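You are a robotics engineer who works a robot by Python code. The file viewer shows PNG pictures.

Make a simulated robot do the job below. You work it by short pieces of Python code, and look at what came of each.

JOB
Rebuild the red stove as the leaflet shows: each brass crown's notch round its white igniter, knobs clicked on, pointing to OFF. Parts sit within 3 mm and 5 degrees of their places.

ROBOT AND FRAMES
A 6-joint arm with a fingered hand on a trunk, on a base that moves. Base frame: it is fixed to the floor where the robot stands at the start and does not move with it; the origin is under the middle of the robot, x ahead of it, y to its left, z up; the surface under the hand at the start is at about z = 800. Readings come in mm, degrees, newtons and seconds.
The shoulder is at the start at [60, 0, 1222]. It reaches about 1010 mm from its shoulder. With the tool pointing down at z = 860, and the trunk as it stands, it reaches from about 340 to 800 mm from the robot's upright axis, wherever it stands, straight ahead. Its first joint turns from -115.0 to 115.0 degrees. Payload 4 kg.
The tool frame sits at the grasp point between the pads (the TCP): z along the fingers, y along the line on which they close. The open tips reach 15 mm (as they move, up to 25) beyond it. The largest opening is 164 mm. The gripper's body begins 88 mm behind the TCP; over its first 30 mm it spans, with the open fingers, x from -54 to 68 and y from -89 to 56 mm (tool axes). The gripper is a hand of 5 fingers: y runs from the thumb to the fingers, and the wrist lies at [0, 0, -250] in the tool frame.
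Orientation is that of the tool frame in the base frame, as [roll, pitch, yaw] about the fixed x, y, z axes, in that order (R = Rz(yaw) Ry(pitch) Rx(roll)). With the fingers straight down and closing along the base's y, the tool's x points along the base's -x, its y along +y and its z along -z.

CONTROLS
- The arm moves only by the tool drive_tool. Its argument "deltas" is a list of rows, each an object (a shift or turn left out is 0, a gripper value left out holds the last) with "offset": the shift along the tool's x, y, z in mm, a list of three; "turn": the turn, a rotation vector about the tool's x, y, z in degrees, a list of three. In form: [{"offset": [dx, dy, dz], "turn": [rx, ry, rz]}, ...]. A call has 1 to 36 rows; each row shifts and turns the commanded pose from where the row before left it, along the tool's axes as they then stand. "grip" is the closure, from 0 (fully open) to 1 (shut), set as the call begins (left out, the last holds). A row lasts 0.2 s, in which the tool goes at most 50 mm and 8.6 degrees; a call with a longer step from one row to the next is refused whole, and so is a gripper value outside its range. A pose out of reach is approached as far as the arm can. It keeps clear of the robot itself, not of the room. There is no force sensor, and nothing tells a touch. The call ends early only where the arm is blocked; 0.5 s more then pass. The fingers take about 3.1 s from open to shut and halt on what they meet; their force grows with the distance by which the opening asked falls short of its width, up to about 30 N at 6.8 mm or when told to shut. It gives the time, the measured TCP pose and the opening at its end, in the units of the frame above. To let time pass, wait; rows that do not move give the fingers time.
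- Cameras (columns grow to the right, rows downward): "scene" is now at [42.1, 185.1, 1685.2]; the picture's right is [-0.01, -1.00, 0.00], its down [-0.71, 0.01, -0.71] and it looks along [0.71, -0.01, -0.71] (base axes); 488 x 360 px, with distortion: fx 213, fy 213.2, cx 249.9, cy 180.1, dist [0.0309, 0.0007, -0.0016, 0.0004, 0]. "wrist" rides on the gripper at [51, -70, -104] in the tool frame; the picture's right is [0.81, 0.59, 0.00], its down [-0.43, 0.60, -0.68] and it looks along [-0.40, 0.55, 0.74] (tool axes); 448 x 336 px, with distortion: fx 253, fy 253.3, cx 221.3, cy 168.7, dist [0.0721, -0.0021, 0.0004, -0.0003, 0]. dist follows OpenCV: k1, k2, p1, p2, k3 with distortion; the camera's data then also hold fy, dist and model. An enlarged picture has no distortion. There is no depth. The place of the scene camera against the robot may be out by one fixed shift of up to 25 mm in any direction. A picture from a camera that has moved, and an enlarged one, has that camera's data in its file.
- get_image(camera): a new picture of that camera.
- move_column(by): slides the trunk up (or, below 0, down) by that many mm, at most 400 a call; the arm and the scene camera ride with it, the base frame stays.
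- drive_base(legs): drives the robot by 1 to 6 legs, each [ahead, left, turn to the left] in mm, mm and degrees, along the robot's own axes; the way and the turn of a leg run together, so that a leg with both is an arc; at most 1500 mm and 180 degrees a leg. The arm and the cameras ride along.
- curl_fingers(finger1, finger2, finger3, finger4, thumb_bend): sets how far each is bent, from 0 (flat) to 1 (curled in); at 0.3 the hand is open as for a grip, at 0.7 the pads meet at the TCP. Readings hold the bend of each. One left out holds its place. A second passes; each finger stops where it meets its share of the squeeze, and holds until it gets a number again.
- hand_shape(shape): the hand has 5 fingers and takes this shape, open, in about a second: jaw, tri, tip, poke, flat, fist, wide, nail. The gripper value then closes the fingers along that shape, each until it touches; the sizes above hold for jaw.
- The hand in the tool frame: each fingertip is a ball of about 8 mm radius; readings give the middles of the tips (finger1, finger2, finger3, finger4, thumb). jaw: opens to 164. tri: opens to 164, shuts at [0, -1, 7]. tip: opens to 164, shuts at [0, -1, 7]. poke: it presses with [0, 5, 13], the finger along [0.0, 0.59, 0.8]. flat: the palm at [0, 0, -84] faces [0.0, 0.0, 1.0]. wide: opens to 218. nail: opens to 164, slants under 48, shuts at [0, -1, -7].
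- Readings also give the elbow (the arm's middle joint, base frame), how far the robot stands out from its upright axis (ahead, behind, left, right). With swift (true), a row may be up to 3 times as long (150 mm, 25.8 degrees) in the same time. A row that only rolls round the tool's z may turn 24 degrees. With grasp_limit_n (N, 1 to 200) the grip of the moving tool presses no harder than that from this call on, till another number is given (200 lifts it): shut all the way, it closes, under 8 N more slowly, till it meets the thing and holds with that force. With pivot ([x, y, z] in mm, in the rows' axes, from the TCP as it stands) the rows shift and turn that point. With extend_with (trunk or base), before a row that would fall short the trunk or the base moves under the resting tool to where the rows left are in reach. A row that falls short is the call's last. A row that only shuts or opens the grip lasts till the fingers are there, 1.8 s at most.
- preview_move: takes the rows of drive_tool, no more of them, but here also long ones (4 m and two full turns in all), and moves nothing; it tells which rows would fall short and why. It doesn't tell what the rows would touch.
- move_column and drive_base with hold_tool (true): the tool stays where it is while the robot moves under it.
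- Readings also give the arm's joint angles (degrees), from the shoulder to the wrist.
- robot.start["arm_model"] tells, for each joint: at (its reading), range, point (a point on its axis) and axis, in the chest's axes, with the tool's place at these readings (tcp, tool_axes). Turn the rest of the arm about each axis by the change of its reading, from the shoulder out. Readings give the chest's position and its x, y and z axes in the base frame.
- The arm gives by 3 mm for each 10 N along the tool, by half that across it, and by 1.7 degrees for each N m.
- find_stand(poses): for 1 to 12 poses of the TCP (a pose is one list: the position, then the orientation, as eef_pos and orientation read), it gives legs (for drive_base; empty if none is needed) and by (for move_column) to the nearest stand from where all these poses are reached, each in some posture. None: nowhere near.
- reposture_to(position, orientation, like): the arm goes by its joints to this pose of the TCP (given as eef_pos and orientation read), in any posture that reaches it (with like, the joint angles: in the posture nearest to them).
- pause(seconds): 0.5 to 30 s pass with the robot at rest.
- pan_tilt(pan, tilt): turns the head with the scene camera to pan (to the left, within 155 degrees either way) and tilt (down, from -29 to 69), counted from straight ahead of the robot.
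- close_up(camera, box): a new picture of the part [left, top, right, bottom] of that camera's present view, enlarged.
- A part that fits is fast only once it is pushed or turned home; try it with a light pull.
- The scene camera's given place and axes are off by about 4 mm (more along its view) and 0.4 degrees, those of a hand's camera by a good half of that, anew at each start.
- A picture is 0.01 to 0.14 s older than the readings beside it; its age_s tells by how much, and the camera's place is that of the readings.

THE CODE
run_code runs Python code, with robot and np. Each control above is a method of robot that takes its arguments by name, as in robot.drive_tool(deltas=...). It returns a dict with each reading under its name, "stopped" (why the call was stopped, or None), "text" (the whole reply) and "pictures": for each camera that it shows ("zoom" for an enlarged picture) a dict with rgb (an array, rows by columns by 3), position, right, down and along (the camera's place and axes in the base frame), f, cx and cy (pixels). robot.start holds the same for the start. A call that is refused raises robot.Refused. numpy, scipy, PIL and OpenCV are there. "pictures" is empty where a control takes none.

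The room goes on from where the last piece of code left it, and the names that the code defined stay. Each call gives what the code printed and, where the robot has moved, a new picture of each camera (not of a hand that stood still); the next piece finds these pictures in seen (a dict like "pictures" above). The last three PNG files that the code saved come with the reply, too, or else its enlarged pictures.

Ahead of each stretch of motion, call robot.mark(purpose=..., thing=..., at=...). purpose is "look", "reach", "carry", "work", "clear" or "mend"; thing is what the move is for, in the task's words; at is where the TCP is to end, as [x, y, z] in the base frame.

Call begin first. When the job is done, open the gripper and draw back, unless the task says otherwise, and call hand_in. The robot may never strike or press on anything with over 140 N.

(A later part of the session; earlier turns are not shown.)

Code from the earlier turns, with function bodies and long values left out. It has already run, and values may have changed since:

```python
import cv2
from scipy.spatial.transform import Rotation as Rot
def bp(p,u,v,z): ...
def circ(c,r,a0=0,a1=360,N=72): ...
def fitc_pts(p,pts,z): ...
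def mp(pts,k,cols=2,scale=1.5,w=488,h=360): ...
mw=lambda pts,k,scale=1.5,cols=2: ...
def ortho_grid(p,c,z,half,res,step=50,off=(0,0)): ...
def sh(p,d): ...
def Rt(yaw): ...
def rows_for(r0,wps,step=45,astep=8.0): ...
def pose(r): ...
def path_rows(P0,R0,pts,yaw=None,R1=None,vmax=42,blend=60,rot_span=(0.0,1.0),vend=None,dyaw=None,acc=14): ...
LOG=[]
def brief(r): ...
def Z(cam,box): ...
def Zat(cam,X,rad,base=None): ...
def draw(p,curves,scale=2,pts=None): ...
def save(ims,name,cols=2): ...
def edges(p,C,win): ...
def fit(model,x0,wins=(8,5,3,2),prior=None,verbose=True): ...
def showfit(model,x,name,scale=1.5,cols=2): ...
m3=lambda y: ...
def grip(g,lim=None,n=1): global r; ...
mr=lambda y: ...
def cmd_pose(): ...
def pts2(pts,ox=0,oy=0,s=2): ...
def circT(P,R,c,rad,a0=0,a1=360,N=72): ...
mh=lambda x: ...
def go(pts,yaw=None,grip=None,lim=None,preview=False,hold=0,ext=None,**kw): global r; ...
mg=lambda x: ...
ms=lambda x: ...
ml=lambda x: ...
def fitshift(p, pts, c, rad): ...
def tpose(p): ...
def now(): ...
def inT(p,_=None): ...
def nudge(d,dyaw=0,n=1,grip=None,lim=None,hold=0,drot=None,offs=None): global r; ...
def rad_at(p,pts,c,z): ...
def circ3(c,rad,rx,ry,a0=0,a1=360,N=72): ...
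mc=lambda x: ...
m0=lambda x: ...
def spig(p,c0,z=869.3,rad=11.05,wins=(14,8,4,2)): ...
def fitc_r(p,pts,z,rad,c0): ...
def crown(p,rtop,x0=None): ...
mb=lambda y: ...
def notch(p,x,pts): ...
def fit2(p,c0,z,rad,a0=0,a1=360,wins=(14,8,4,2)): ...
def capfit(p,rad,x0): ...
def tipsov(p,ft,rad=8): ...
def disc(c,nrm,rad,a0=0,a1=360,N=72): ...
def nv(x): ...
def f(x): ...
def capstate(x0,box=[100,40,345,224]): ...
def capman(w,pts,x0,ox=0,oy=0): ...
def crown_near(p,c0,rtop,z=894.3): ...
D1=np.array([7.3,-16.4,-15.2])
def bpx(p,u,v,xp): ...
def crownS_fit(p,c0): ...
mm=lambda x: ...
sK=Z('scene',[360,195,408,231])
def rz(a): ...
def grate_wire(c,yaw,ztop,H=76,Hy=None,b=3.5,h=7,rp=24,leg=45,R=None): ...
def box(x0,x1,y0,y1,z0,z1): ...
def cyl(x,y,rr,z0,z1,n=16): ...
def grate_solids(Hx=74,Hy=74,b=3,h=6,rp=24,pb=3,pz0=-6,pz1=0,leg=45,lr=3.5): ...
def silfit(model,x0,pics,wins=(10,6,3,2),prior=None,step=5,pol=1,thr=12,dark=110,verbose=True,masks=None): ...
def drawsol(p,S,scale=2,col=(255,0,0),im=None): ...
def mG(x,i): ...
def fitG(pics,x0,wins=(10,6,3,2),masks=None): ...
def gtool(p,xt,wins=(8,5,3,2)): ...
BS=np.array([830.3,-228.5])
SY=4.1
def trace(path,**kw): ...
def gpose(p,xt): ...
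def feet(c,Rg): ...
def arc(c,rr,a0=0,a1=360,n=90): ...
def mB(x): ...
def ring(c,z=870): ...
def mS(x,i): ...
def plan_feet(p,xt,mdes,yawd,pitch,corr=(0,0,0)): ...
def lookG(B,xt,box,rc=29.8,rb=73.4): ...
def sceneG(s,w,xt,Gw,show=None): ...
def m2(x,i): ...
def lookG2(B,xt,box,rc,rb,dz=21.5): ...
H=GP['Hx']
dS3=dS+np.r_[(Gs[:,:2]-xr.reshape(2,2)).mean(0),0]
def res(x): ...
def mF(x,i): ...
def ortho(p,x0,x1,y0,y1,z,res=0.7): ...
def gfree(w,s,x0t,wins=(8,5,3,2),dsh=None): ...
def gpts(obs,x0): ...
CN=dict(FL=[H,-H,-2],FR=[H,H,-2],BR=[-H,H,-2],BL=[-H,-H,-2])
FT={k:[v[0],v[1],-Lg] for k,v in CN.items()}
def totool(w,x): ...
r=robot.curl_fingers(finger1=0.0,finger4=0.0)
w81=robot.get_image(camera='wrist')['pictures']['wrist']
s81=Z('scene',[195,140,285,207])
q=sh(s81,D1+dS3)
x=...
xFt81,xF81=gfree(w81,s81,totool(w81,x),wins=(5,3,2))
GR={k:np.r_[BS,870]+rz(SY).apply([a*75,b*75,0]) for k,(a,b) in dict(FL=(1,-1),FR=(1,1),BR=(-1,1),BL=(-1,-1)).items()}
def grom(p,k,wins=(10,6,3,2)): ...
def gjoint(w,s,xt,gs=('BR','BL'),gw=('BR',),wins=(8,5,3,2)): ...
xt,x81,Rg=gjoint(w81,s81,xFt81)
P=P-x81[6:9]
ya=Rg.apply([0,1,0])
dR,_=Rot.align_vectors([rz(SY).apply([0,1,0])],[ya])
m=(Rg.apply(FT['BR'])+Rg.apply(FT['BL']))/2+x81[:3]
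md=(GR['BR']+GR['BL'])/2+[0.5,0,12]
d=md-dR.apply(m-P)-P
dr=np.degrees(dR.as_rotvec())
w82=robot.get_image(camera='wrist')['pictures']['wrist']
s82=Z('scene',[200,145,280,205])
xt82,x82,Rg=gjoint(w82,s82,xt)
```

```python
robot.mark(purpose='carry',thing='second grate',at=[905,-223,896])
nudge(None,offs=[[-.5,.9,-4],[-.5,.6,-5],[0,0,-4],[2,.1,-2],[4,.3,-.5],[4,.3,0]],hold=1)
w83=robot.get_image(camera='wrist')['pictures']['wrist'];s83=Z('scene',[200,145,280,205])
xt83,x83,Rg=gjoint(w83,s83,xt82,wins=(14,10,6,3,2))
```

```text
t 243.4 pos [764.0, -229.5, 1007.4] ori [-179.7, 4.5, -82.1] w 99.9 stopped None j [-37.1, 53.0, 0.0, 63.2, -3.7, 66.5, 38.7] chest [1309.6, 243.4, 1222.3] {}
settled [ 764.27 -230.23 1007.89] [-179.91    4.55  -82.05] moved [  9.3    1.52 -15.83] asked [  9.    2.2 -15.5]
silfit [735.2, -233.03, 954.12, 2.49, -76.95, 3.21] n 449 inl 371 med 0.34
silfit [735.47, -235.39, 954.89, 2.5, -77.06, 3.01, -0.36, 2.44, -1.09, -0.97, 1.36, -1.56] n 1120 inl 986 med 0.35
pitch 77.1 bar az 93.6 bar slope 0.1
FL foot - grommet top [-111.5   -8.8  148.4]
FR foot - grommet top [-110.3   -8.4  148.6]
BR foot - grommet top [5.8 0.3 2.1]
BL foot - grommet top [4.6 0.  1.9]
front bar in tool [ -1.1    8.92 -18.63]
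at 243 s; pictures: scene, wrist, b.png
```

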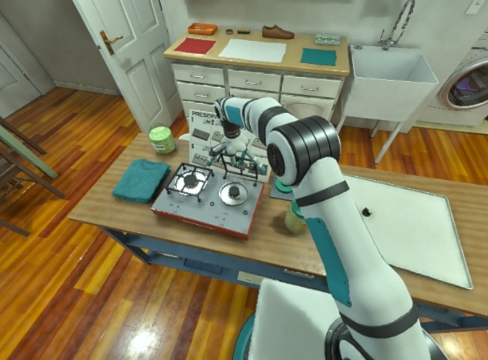

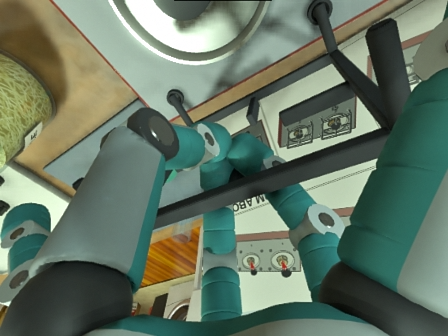

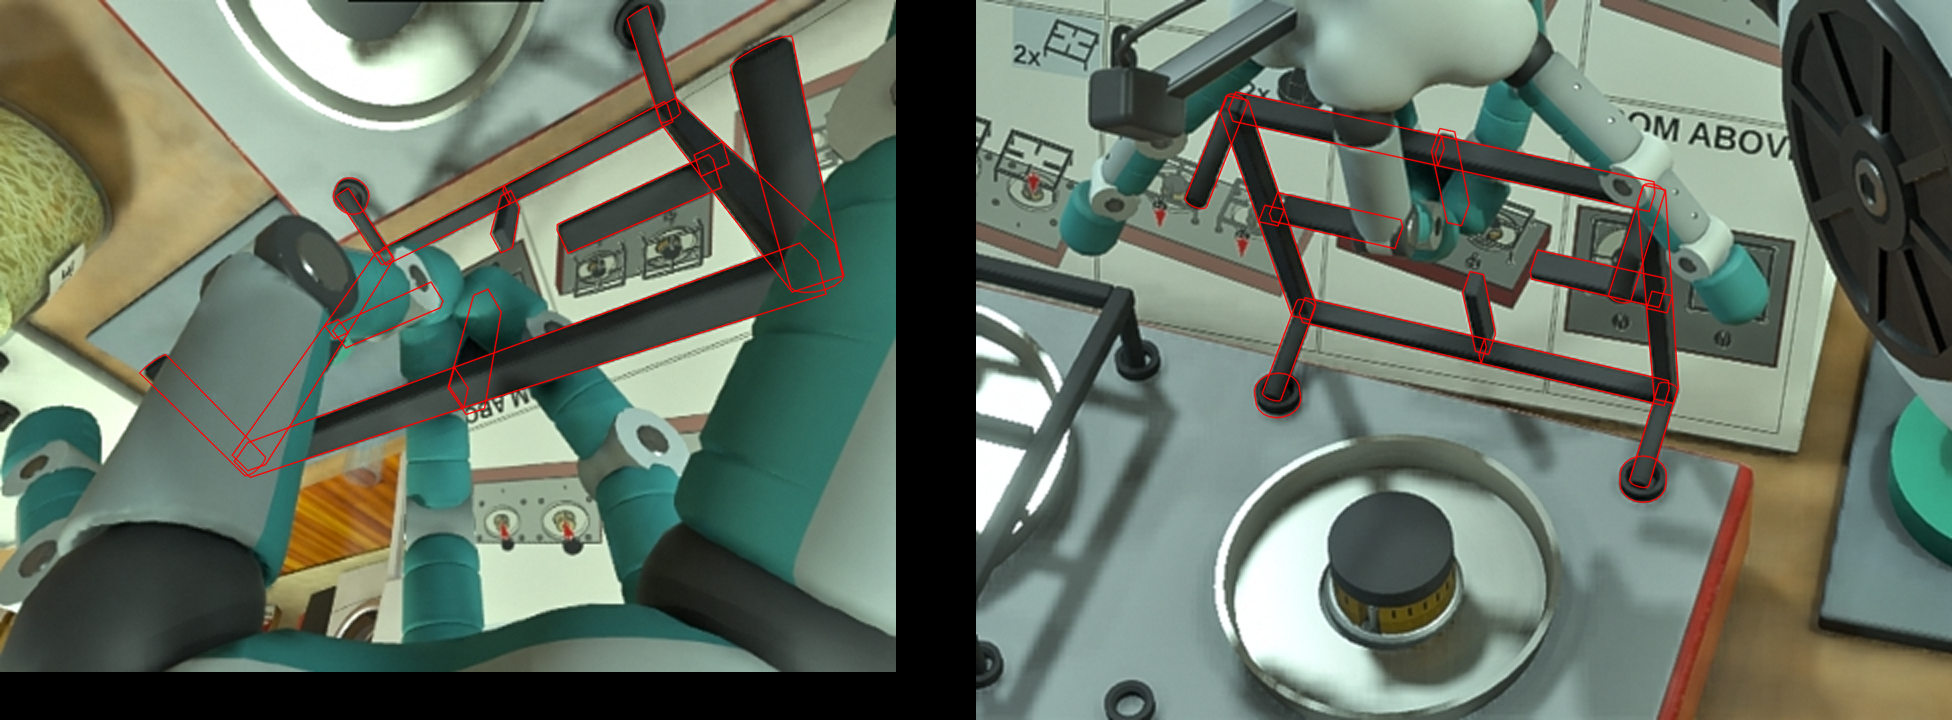

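```python
ey=rz(SY).apply([0,1,0]);ex=rz(SY).apply([1,0,0])
def runposes(Ps,Rs,hold=1,preview=False,**a):
    global r
    rows=[dict(offset=[float(v) for v in Rs[i].inv().apply(Ps[i+1]-Ps[i])],turn=[float(v) for v in np.degrees((Rs[i].inv()*Rs[i+1]).as_rotvec())]) for i in range(len(Ps)-1)]+[{}]*hold
    if preview: print(robot.preview_move(deltas=rows)['text']);return
    r=robot.drive_tool(deltas=rows,**a);LOG.append(r);brief(r)
def ease(n):
    s=np.linspace(0,1,n+1);return s*s*(3-2*s)*.6+s*.4
P,R=tpose(w83);P=P-x83[6:9]
piv=(GR['BR']+GR['BL'])/2+[3,0,-1]
f=ease(8);Rs=[Rot.from_rotvec(np.radians(30*a)*ey)*R for a in f]
Ps=[piv+Rot.from_rotvec(np.radians(30*a)*ey).apply(P-piv)+a*np.array([-4,0,-3.]) for a in f]
print(Ps[-1]);runposes(Ps,Rs,preview=True);runposes(Ps,Rs)
w84=robot.get_image(camera='wrist')['pictures']['wrist'];s84=Z('scene',[195,155,275,215])
xt84,x84,Rg=gjoint(w84,s84,xt83,wins=(14,10,6,3,2))
```

```text
[ 829.62 -227.72  984.12]
every row is in reach
fingertips at the last pose, as now bent (base frame): [[876.0, -329.0, 961.0], [824.0, -232.0, 979.0], [822.0, -218.0, 981.0], [856.0, -109.0, 985.0], [835.0, -223.0, 977.0]]
t 245.6 pos [830.3, -223.8, 982.9] ori [150.2, 5.6, -85.1] w 99.7 stopped None j [-49.9, 39.1, 0.0, 98.4, -47.4, 37.3, 88.6] chest [1310.4, 243.7, 1221.7] {}
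silfit [779.45, -229.51, 952.09, 1.66, -45.81, 3.68] n 443 inl 376 med 0.38
silfit [779.38, -231.59, 952.05, 1.71, -45.76, 3.66, -0.03, 2.07, 0.09, -2.4, 0.84, -2.5] n 761 inl 574 med 0.37
pitch 45.8 bar az 93.9 bar slope 0.1
FL foot - grommet top [-42.8  -2.9 105.6]
FR foot - grommet top [-42.4  -2.7 106. ]
BR foot - grommet top [ 2.7  1.1 -1.7]
BL foot - grommet top [ 2.3  0.9 -2.1]
front bar in tool [ -0.25   7.35 -19.93]
at 246 s; pictures: scene, wrist, b.png
```

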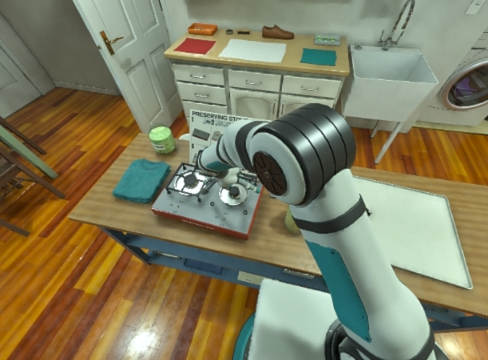

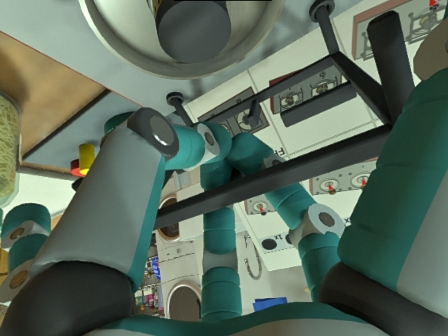

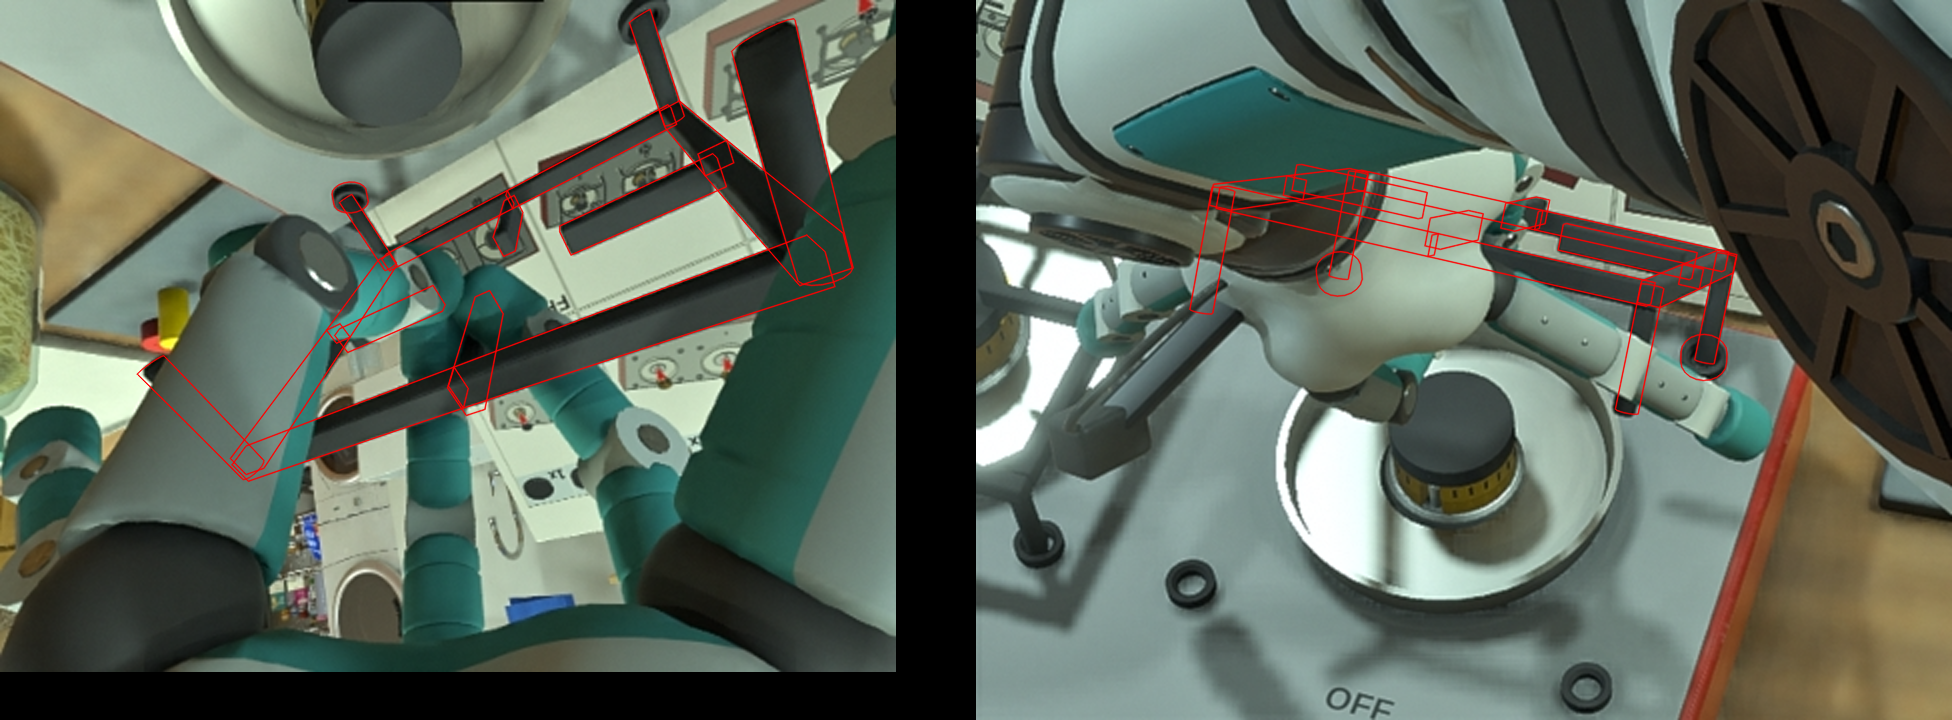

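```python
Fm=(GR['BR']+GR['BL'])/2
def barpos(th):
    a=np.radians(th);k=th/46
    return Fm+ex*(2.5*k+150.2*np.cos(a)-39.6*np.sin(a))+np.array([0,0,-6+4.1*k+150.2*np.sin(a)+39.6*np.cos(a)])
def lower(w,x,th0,th1,R1,bt1,n):
    P,R=tpose(w);P=P-x[6:9];Rg=Rot.from_rotvec(np.radians(x[3:6]));b0=Rg.apply([H,0,-3.6])+x[:3]
    bt0=R.inv().apply(b0-P);e0=b0-barpos(th0);print('bar in tool',bt0,'model err',e0)
    f=ease(n);rv=(R1*R.inv()).as_rotvec();Rs=[Rot.from_rotvec(rv*a)*R for a in f]
    Ps=[barpos(th0+(th1-th0)*a)+e0*(1-a)-Ra.apply(bt0+(np.array(bt1)-bt0)*a) for a,Ra in zip(f,Rs)]
    return Ps,Rs
R1=Rot.from_rotvec(np.radians(21)*ey)*Rt(SY-90+1)
Ps,Rs=lower(w84,x84,45.8,22,R1,[0,5,-16],7);print(np.round(Ps,1))
runposes(Ps,Rs)
w85=robot.get_image(camera='wrist')['pictures']['wrist'];s85=Z('scene',[195,165,275,225])
Rg=Rot.from_rotvec(np.radians(-22)*ey)*rz(SY);xg_=np.r_[barpos(22)-Rg.apply([H,0,-3.6]),np.degrees(Rg.as_rotvec())]
xt85,x85,Rg=gjoint(w85,s85,totool(w85,xg_),gs=('BR','FR','FL'),wins=(18,12,8,5,3,2))
```

```text
bar in tool [ -0.25   7.47 -19.92] model err [0.11 0.27 0.01]
[[ 830.6 -226.5  982.5]
 [ 835.8 -226.3  979.7]
 [ 843.7 -226.   974.9]
 [ 852.9 -225.7  968.5]
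 [ 862.  -225.4  961. ]
 [ 870.  -225.2  953.3]
 [ 876.1 -225.   946.6]
 [ 879.7 -224.9  942.2]]
t 247.3 pos [877.8, -221.7, 940.4] ori [159.1, 0.7, -84.9] w 99.7 stopped None j [-50.0, 39.2, 0.0, 102.7, -35.3, 30.2, 82.3] chest [1310.2, 243.6, 1221.7] {}
silfit [812.16, -225.33, 932.19, 1.59, -26.95, 4.03] n 136 inl 85 med 0.55
silfit [806.54, -230.51, 925.09, -2.62, -20.55, 3.15, 2.82, 6.5, 12.15, -0.71, -0.16, -0.99] n 541 inl 286 med 0.74
pitch 20.5 bar az 92.6 bar slope -3.1
FL foot - grommet top [-15.1  -4.4  45. ]
FR foot - grommet top [-11.2  -4.1  36.9]
BR foot - grommet top [ -2.   -2.7 -15.6]
BL foot - grommet top [-5.9 -2.9 -7.5]
front bar in tool [  0.52  -0.51 -15.76]
at 247 s; pictures: scene, wrist, b.png
```

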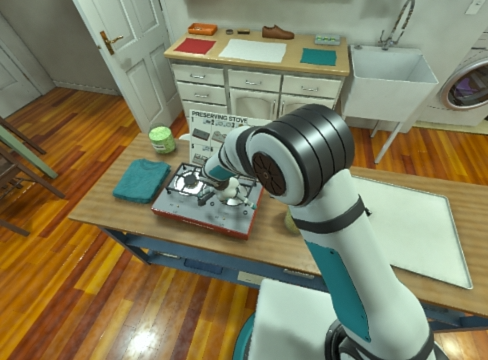

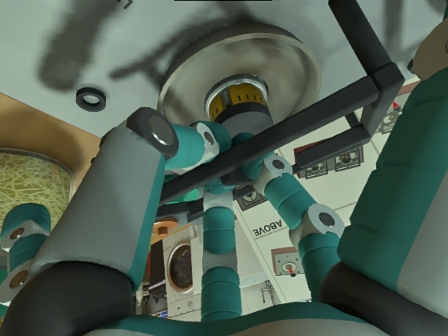

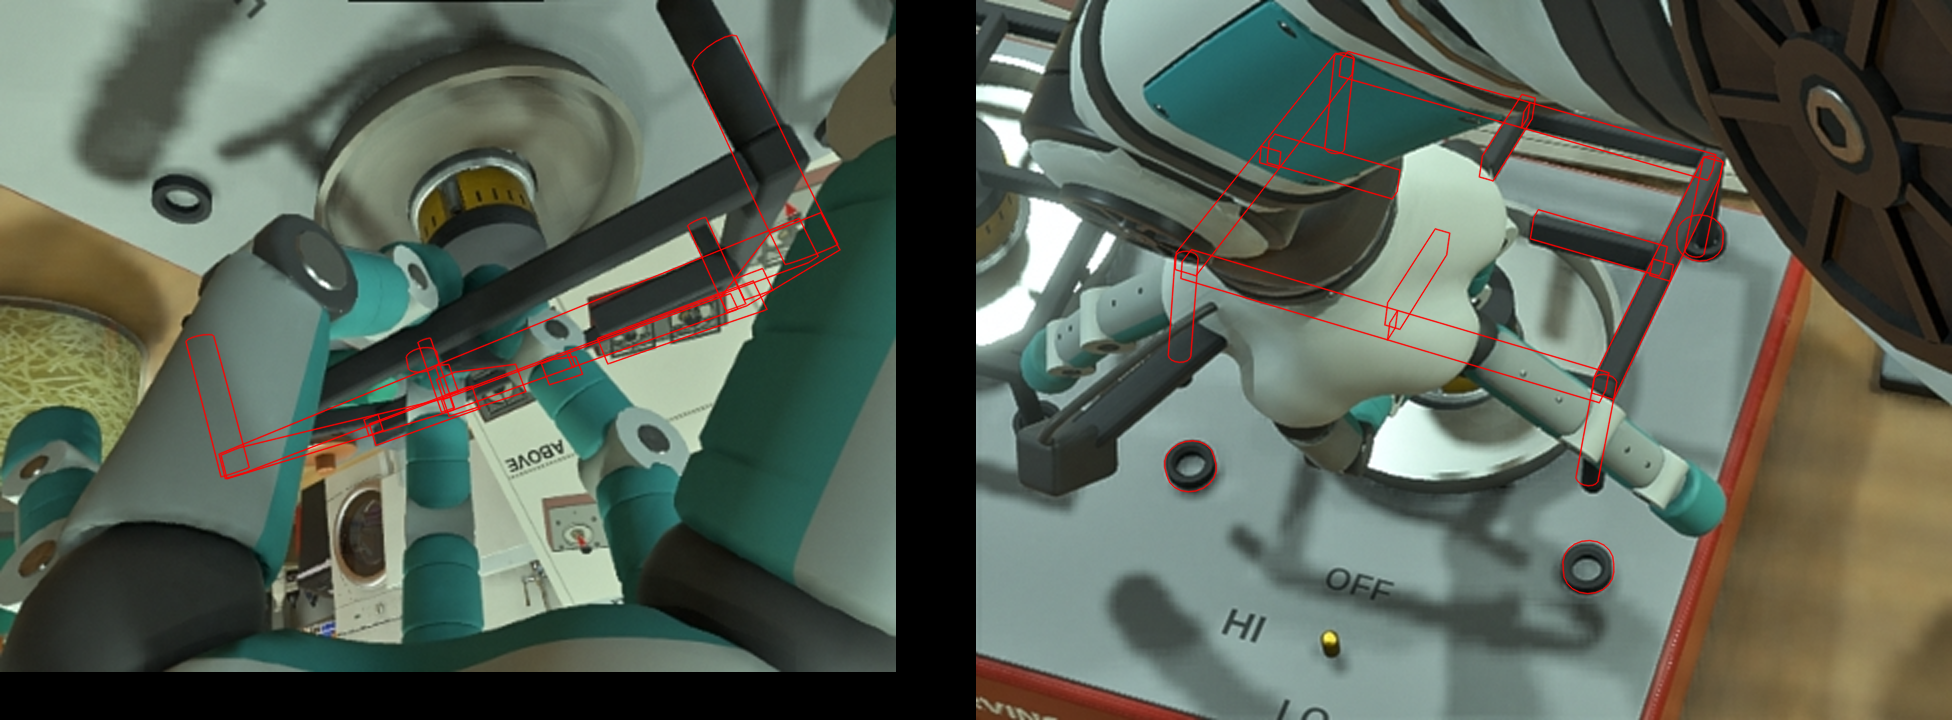

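```python
q=sh(s85,D1+dS3)
x=gpts([(q,(734,165),CN['BR']),(q,(726,238),FT['BR']),(q,(617,483),FT['FR']),(q,(208,378),FT['FL']),(w85,(770,160),CN['FL']),(w85,(700,225),FT['BL']),(q,(557,232),[0,26.5,0]),(q,(511,182),[-26.5,0,0])],xg_)
xt85,x85,Rg=gjoint(w85,s85,totool(w85,x),gs=('BR','FR','FL'),gw=('FR',),wins=(10,6,4,2))
```

```text
[ 2.9 -4.8 -0.9  0.4  1.   6.5  0.4  0.1  1.5 -0.2  0.4 -7.3  1.8  0.9  0.8 -4.7]
silfit [814.58, -225.24, 929.69, 0.36, -18.53, 3.86] n 308 inl 204 med 0.39
silfit [813.89, -228.45, 930.98, 0.55, -18.29, 3.51, -0.73, 2.98, -1.93, -0.84, -0.32, -1.4] n 839 inl 597 med 0.4
pitch 18.3 bar az 93.5 bar slope -0.0
FL foot - grommet top [-7.2 -0.2 43.6]
FR foot - grommet top [-5.8  0.1 43.6]
BR foot - grommet top [ 1.5  2.  -3.6]
BL foot - grommet top [ 0.   1.7 -3.6]
front bar in tool [  0.82  -5.39 -12.04]
at 247 s; pictures: b.png
```

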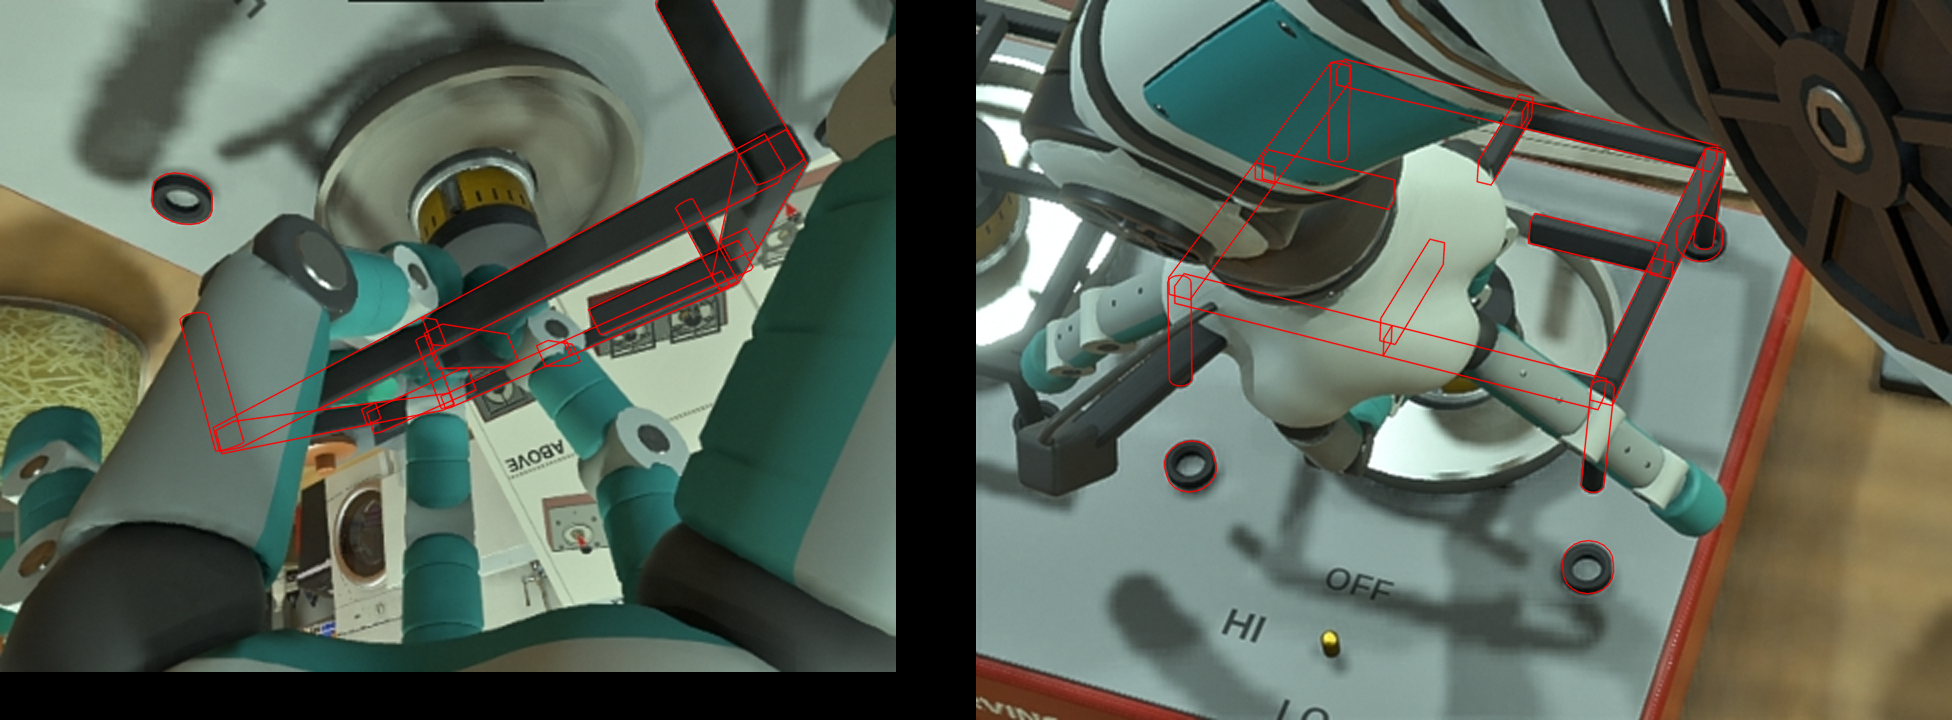

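```python
R1=Rot.from_rotvec(np.radians(12)*ey)*Rt(SY-90+0.5)
Ps,Rs=lower(w85,x85,18.3,3.0,R1,[0.6,-3.8,-12.3],6);print(np.round(Ps,1),cmd_pose()[0])
runposes(Ps,Rs)
w86=robot.get_image(camera='wrist')['pictures']['wrist'];s86=Z('scene',[195,170,265,222])
Rg=Rot.from_rotvec(np.radians(-3)*ey)*rz(SY);xg_=np.r_[barpos(3)-Rg.apply([H,0,-3.6])+x85[6:9],np.degrees(Rg.as_rotvec())]
xt86,x86,Rg=gjoint(w86,s86,totool(w86,xg_),gs=('BR','FR','FL'),gw=('FR',),wins=(14,10,6,4,2))
```

```text
bar in tool [  0.93  -4.28 -10.93] model err [-0.12  0.52  0.75]
[[ 878.2 -223.6  942.5]
 [ 880.8 -223.6  938.1]
 [ 884.6 -223.4  930.8]
 [ 888.7 -223.3  922. ]
 [ 892.5 -223.2  913. ]
 [ 895.3 -223.2  905.3]
 [ 896.9 -223.2  900.4]] [ 879.25 -222.42  941.86]
t 248.8 pos [896.6, -222.5, 899.2] ori [167.8, 0.0, -85.3] w 99.6 stopped None j [-48.5, 44.0, 0.0, 99.6, -19.2, 30.0, 67.8] chest [1310.2, 243.6, 1221.6] {}
silfit [828.05, -227.18, 910.72, 0.06, -2.79, 3.52] n 362 inl 276 med 0.24
silfit [830.4, -227.49, 916.28, 0.33, -2.69, 3.04, -2.51, 0.57, -5.64, -1.5, -0.62, -2.78] n 867 inl 670 med 0.29
pitch 2.7 bar az 93.1 bar slope 0.3
FL foot - grommet top [ 0.9 -0.3  6.4]
FR foot - grommet top [3.6 0.1 7. ]
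BR foot - grommet top [ 3.4  2.9 -0. ]
BL foot - grommet top [ 0.6  2.5 -0.7]
front bar in tool [  1.17  -3.51 -11.65]
at 249 s; pictures: scene, wrist, b.png
```

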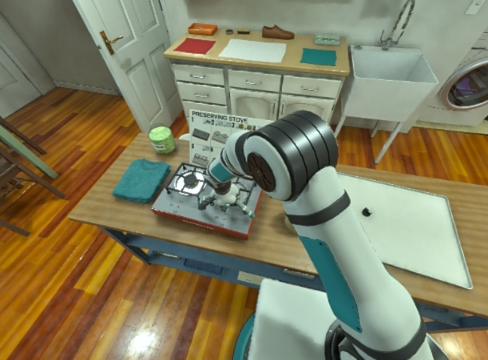

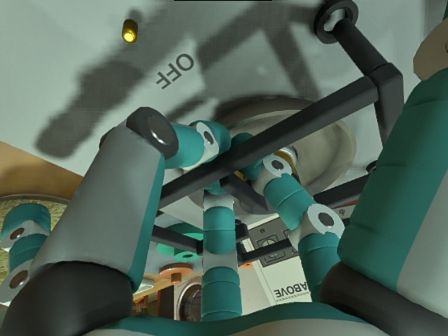

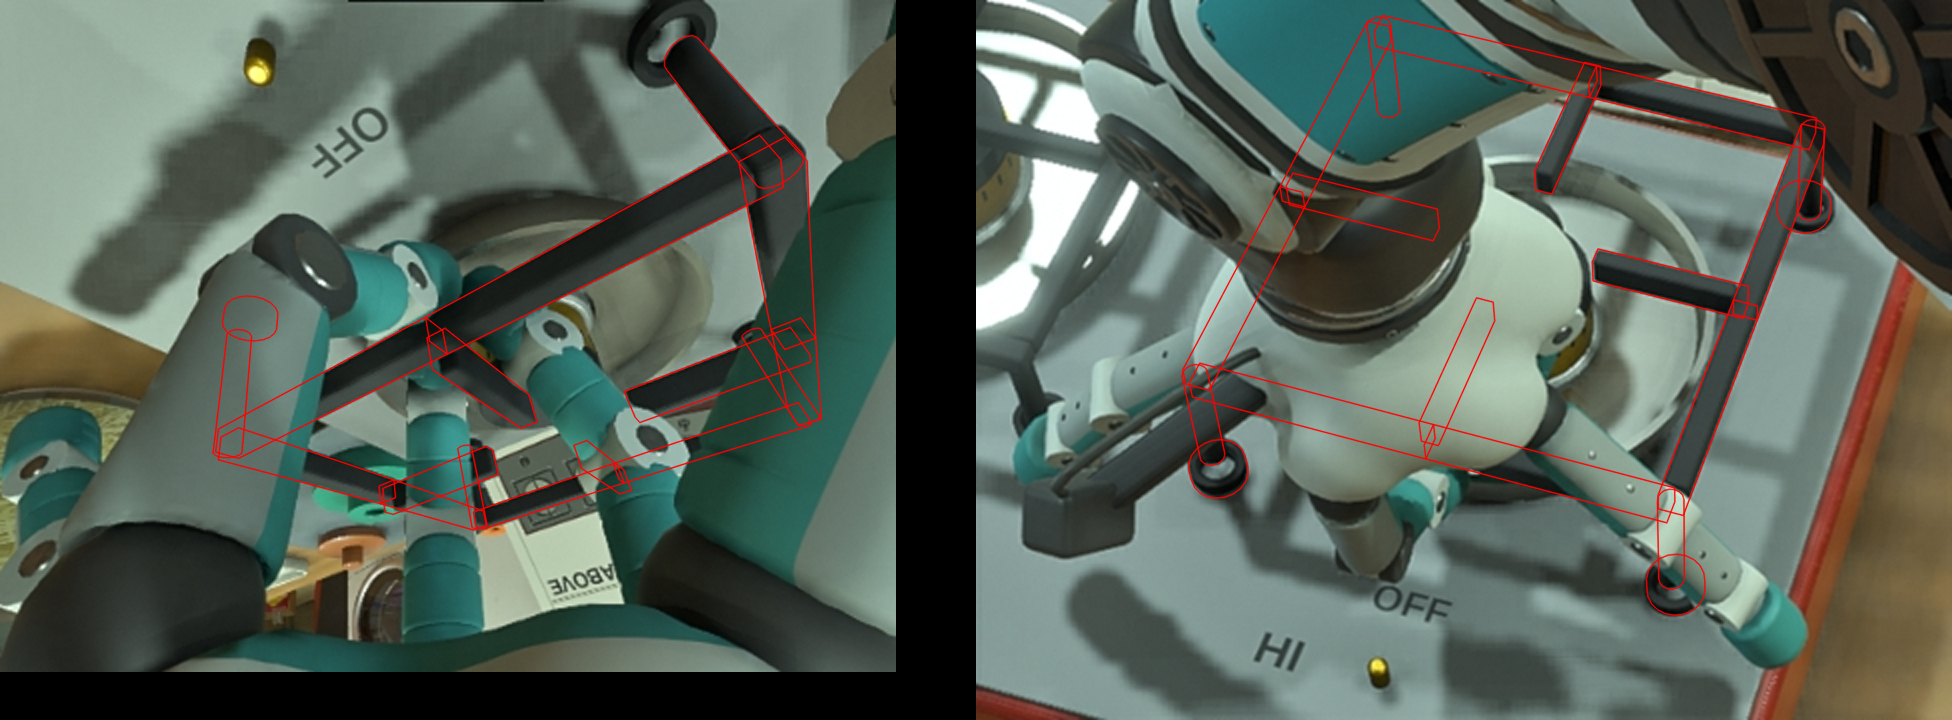

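```python
kst86=Z('wrist',[95,0,205,82]);kfl=Z('wrist',[290,0,400,82])
xt86,x86,Rg=gjoint(w86,s86,xt86,gs=('BR','FL'),gw=('FL',),wins=(6,4,2))
nudge(None,offs=[[.9,0,-3],[.6,0,-2.5],[.3,0,-1.5]])
w87=robot.get_image(camera='wrist')['pictures']['wrist'];s87=Z('scene',[195,170,265,222])
xt87,x87,Rg=gjoint(w87,s87,xt86,gs=('BR','FL'),gw=('FL',),wins=(10,6,4,2))
save([cv2.resize(k['rgb'],None,fx=2,fy=2,interpolation=cv2.INTER_CUBIC) for k in(kst86,Z('wrist',[290,0,400,82]))],'a.png')
```

```text
silfit [828.05, -227.19, 910.72, 0.05, -2.8, 3.53] n 363 inl 276 med 0.25
silfit [829.2, -227.85, 913.13, 0.32, -2.65, 3.11, -1.33, 0.84, -2.46, -1.35, -0.64, -1.26] n 864 inl 671 med 0.27
pitch 2.7 bar az 93.1 bar slope 0.2
FL foot - grommet top [-0.3 -0.6  3.2]
FR foot - grommet top [ 2.3 -0.2  3.8]
BR foot - grommet top [ 2.1  2.4 -3.2]
BL foot - grommet top [-0.5  2.  -3.8]
front bar in tool [  1.09  -3.53 -11.6 ]
t 249.7 pos [899.3, -221.4, 893.9] ori [167.8, 0.0, -85.3] w 99.6 stopped None j [-48.6, 44.7, 0.0, 99.6, -19.5, 29.4, 68.3] chest [1310.4, 243.9, 1221.7] {}
settled [ 897.32 -222.21  893.79] [167.69   0.02 -85.25] moved [ 0.18  0.3  -6.23] asked [ 1.8  0.  -7. ]
silfit [827.32, -226.79, 907.81, 0.01, -0.28, 3.77] n 348 inl 271 med 0.24
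silfit [829.46, -227.41, 908.81, 0.22, -0.23, 3.47, -2.18, 0.75, -1.02, -1.61, -0.88, -1.8] n 844 inl 671 med 0.23
pitch 0.2 bar az 93.5 bar slope 0.2
FL foot - grommet top [-1.3  0.3 -4.3]
FR foot - grommet top [ 0.3  0.6 -3.8]
BR foot - grommet top [-0.   2.2 -4.4]
BL foot - grommet top [-1.7  1.9 -5. ]
front bar in tool [  0.43  -2.57 -11.55]
at 250 s; pictures: scene, wrist, b.png, a.png
```

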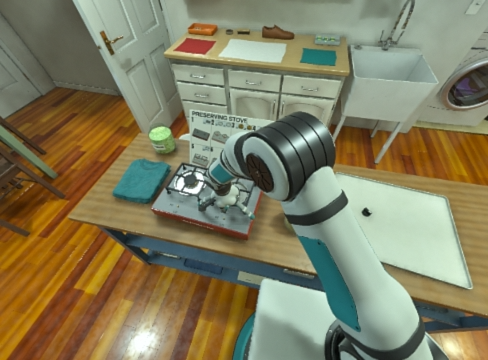

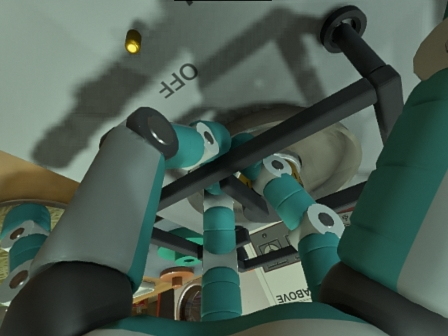

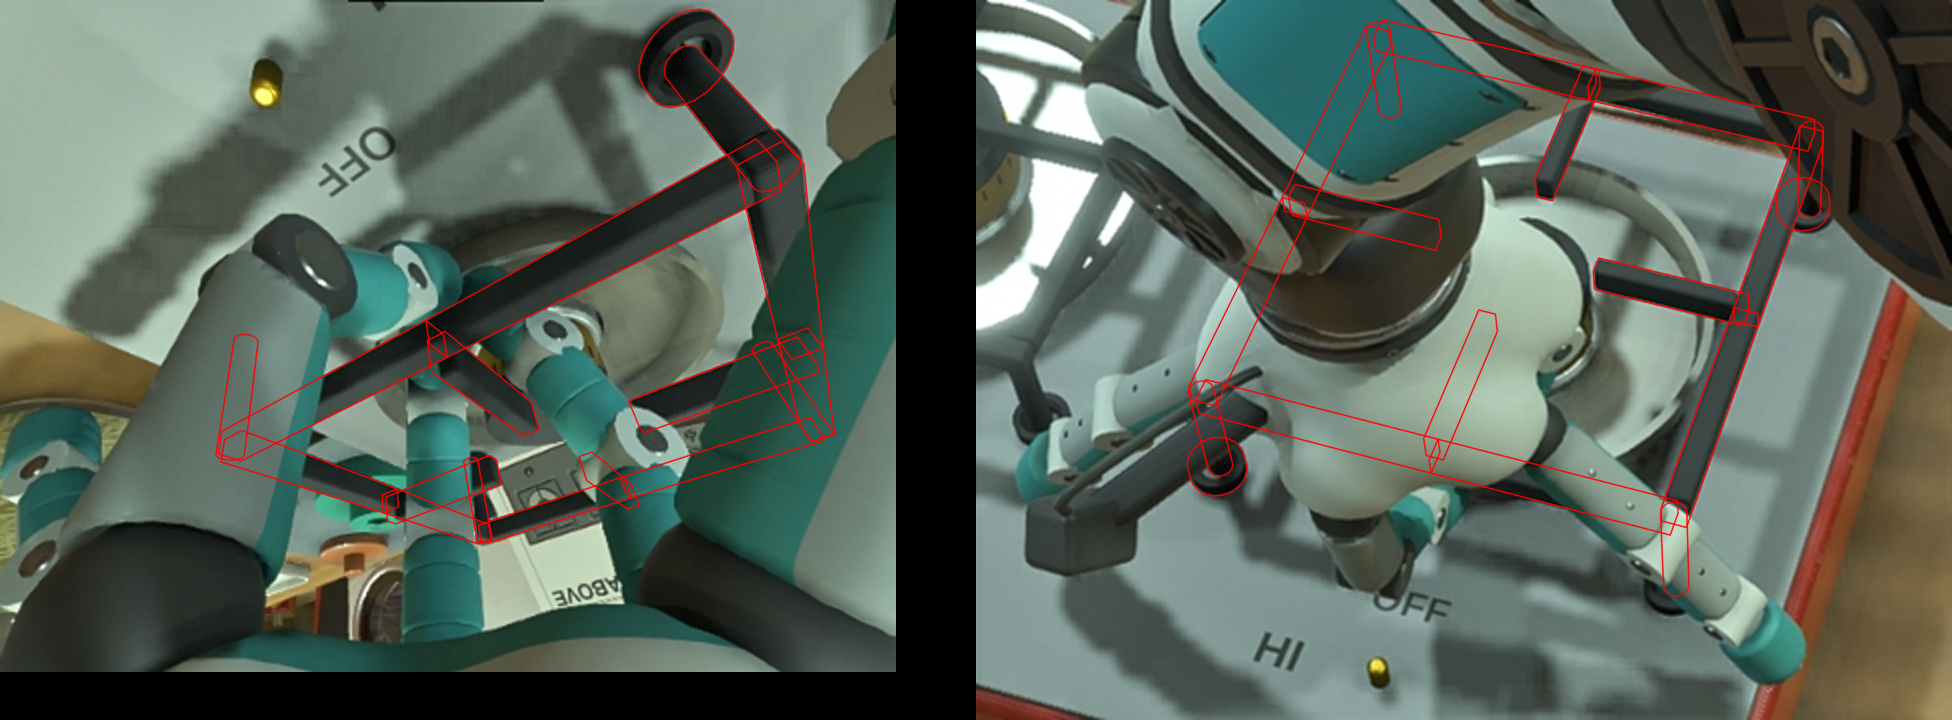

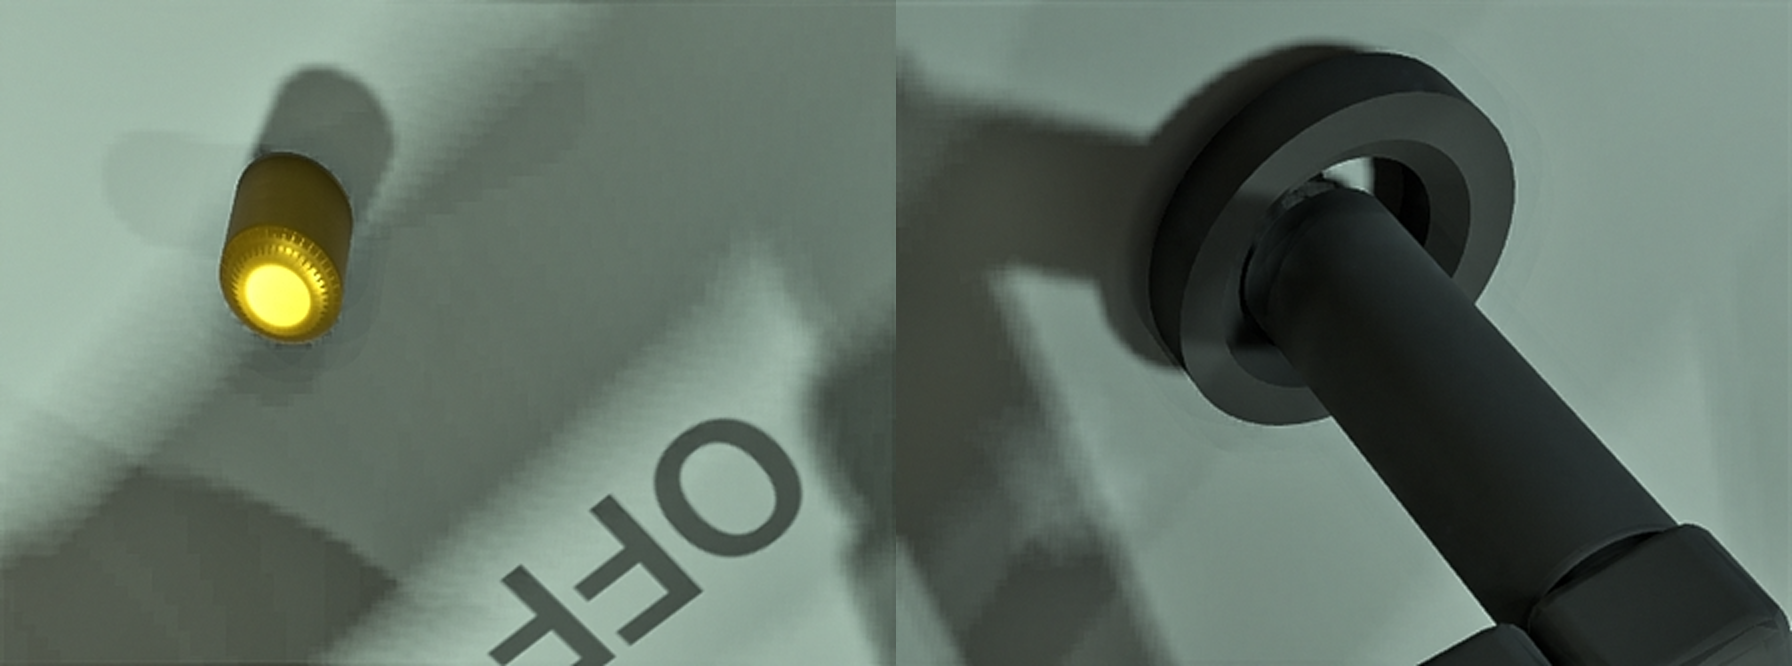

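```python
kst87=Z('wrist',[95,0,205,110])
robot.mark(purpose='clear',thing='second grate',at=[899,-221,960])
r=robot.curl_fingers(finger2=0.585,finger3=0.585,thumb_bend=0.595);LOG.append(r);print(r['fingertips'],r['bend'])
w88=robot.get_image(camera='wrist')['pictures']['wrist'];s88=Z('scene',[195,170,265,222])
xt88,x88,Rg=gjoint(w88,s88,xt87,gs=('BR','FL'),gw=('FL',),wins=(6,4,2))
P,R=tpose(w88);print('tips in grate frame',Rg.inv().apply(R.apply(r['fingertips'])+P-x88[6:9]-x88[:3]))
# stem, against the front-left grommet
def stem(c,h,rr):return np.vstack([cyl(c[0],c[1],rr,864,864+h-1.2,24),cyl(c[0],c[1],rr-1.3,864+h-.1,864+h,24)])
k=sh(kst87,-x87[6:9]);print(bp(k,*np.array(k['rgb'].shape[1::-1])*.5,864))
save([kst87['rgb']],'a.png')
```

```text
[[112.0, -36.9, -10.7], [14.8, 20.6, 6.4], [-14.4, 20.0, 6.5], [-111.4, -36.2, -11.0], [-0.1, -31.8, 7.3]] [0.0, 0.61, 0.62, 0.01, 0.59]
silfit [827.32, -226.57, 907.89, 0.02, -0.29, 3.75] n 360 inl 301 med 0.2
silfit [829.6, -227.36, 909.0, 0.23, -0.21, 3.46, -2.44, 0.88, -1.18, -1.63, -0.89, -1.91] n 869 inl 704 med 0.21
pitch 0.2 bar az 93.5 bar slope 0.2
FL foot - grommet top [-1.2  0.3 -4.2]
FR foot - grommet top [ 0.5  0.7 -3.6]
BR foot - grommet top [ 0.1  2.3 -4.2]
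BL foot - grommet top [-1.6  2.  -4.7]
front bar in tool [  0.08  -2.42 -11.65]
tips in grate frame [[ 111.26 -111.26  -11.5 ]
 [  49.24  -15.46  -16.12]
 [  49.14   13.75  -16.46]
 [ 105.58  112.07  -11.9 ]
 [  99.85    0.55  -28.39]]
[ 949.03 -218.88  864.  ]
at 251 s; pictures: scene, wrist, b.png, a.png
```

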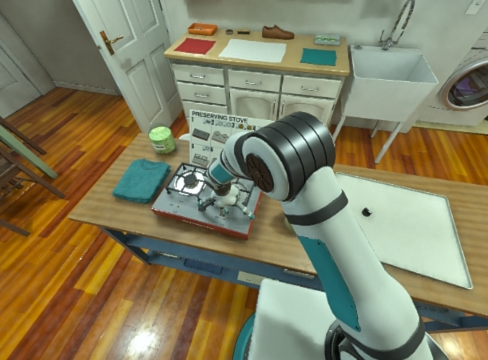

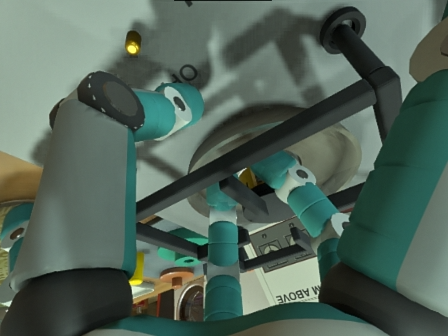

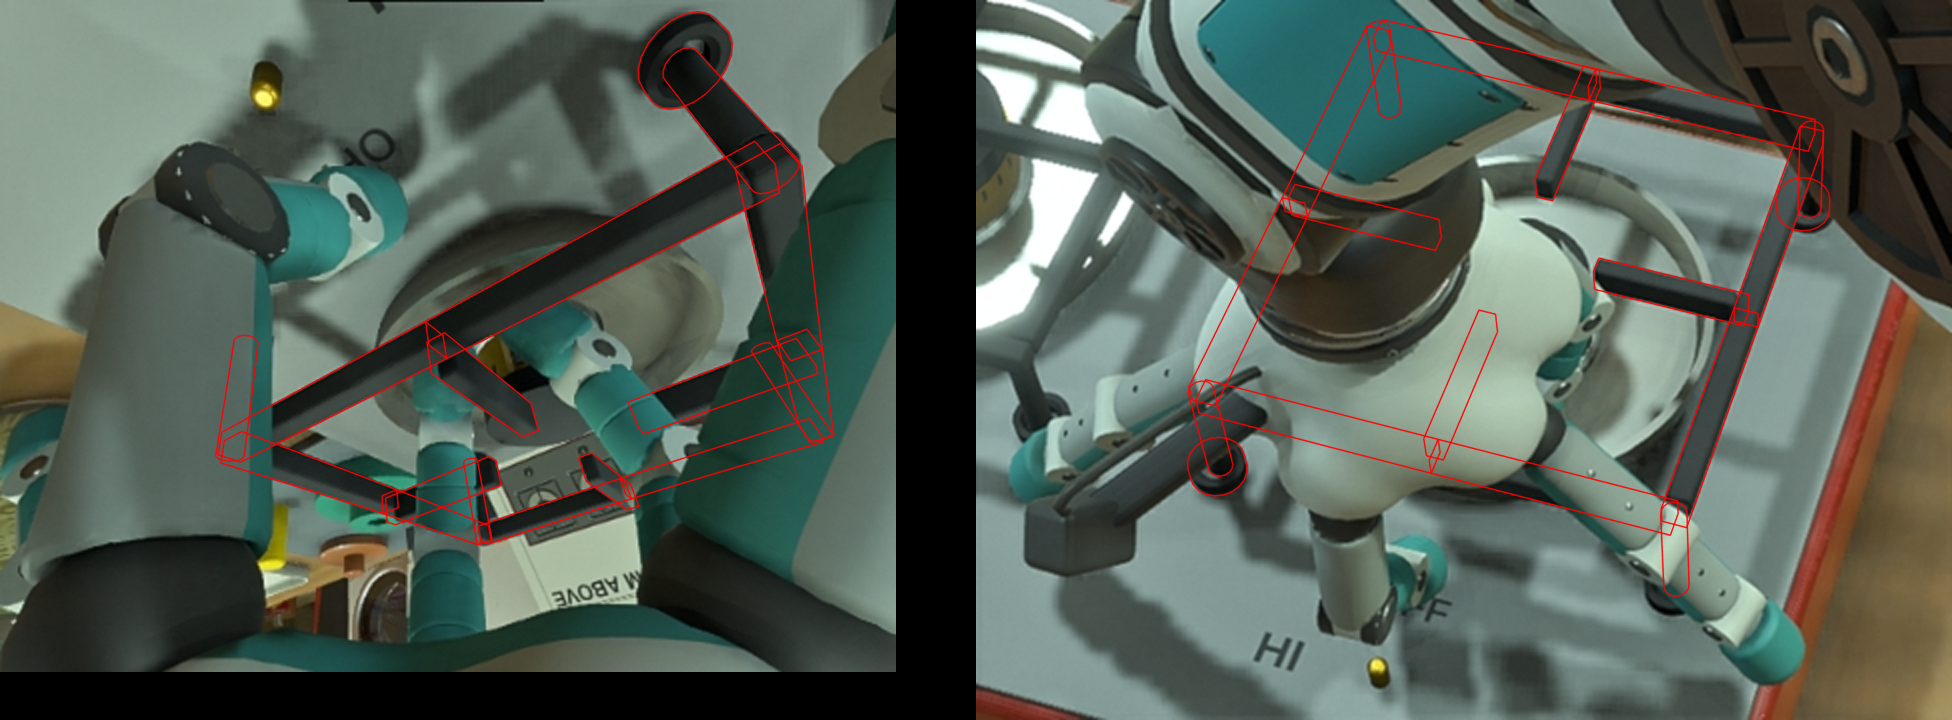

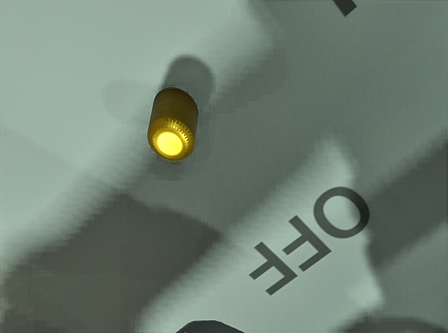

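```python
k=sh(kst87,-x87[6:9])
b=bp(k,178,106,864);print('stem base',b)
xs_=silfit(lambda x,i:[stem(x[:2],x[2],x[3])],[b[0],b[1],12,3],[k],wins=(8,4,2),step=2,dark=0,thr=8)
print('stem in stove axes from burner',rz(-SY).apply([xs_[0]-BS[0],xs_[1]-BS[1],0]))
def knob_solids(rd=17.5,hd=7,L=17,wb=6,wt=4.5,ht=25,Lt=16):
    return [cyl(0,0,rd,0,hd,40),np.array([[sx*L,sy*wb,hd] for sx in(-1,1) for sy in(-1,1)]+[[sx*Lt,sy*wt,ht] for sx in(-1,1) for sy in(-1,1)],float)]
qK=sh(sK,D1+np.array([-4,-3,0]))
for nm,(a,b_) in dict(k1=((130,228),(192,280)),k2=((310,175),(378,222))).items():
    A=bp(qK,*a,827);B=bp(qK,*b_,827);print(nm,(A+B)/2,np.linalg.norm(B-A),np.degrees(np.arctan2(*(B-A)[1::-1])))
def mK2(x,i):
    S=knob_solids(*x[6:]);return [rz(x[2]).apply(s)+[x[0],x[1],802] for s in S]+[rz(x[5]).apply(s)+[x[3],x[4],802] for s in S]
x0=np.array([728,268,45,681,342,55,17.5,7,17,6,4.5,25,16.])
xk=silfit(mK2,x0,[qK],wins=(20,12,6,3,2),step=3,prior=lambda y:(y-x0)[6:]*.3)
save([drawsol(k,[stem(xs_[:2],xs_[2],xs_[3])]),drawsol(qK,mK2(xk,0))],'a.png')
```

```text
stem base [ 959.18 -219.8   864.  ]
silfit [959.05, -219.19, 9.68, 3.02] n 99 inl 98 med 0.1
stem in stove axes from burner [129.08   0.08   0.  ]
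k1 [739.27 270.06 827.  ] 30.365590314127765 55.671329697553205
k2 [683.61 344.84 827.  ] 30.648809923314584 61.08124424467413
silfit [737.36, 271.59, 30.11, 681.99, 345.98, 36.62, 18.87, 0.71, 15.71, 5.33, 4.28, 22.1, 16.65] n 191 inl 131 med 0.5
at 251 s; pictures: a.png
```

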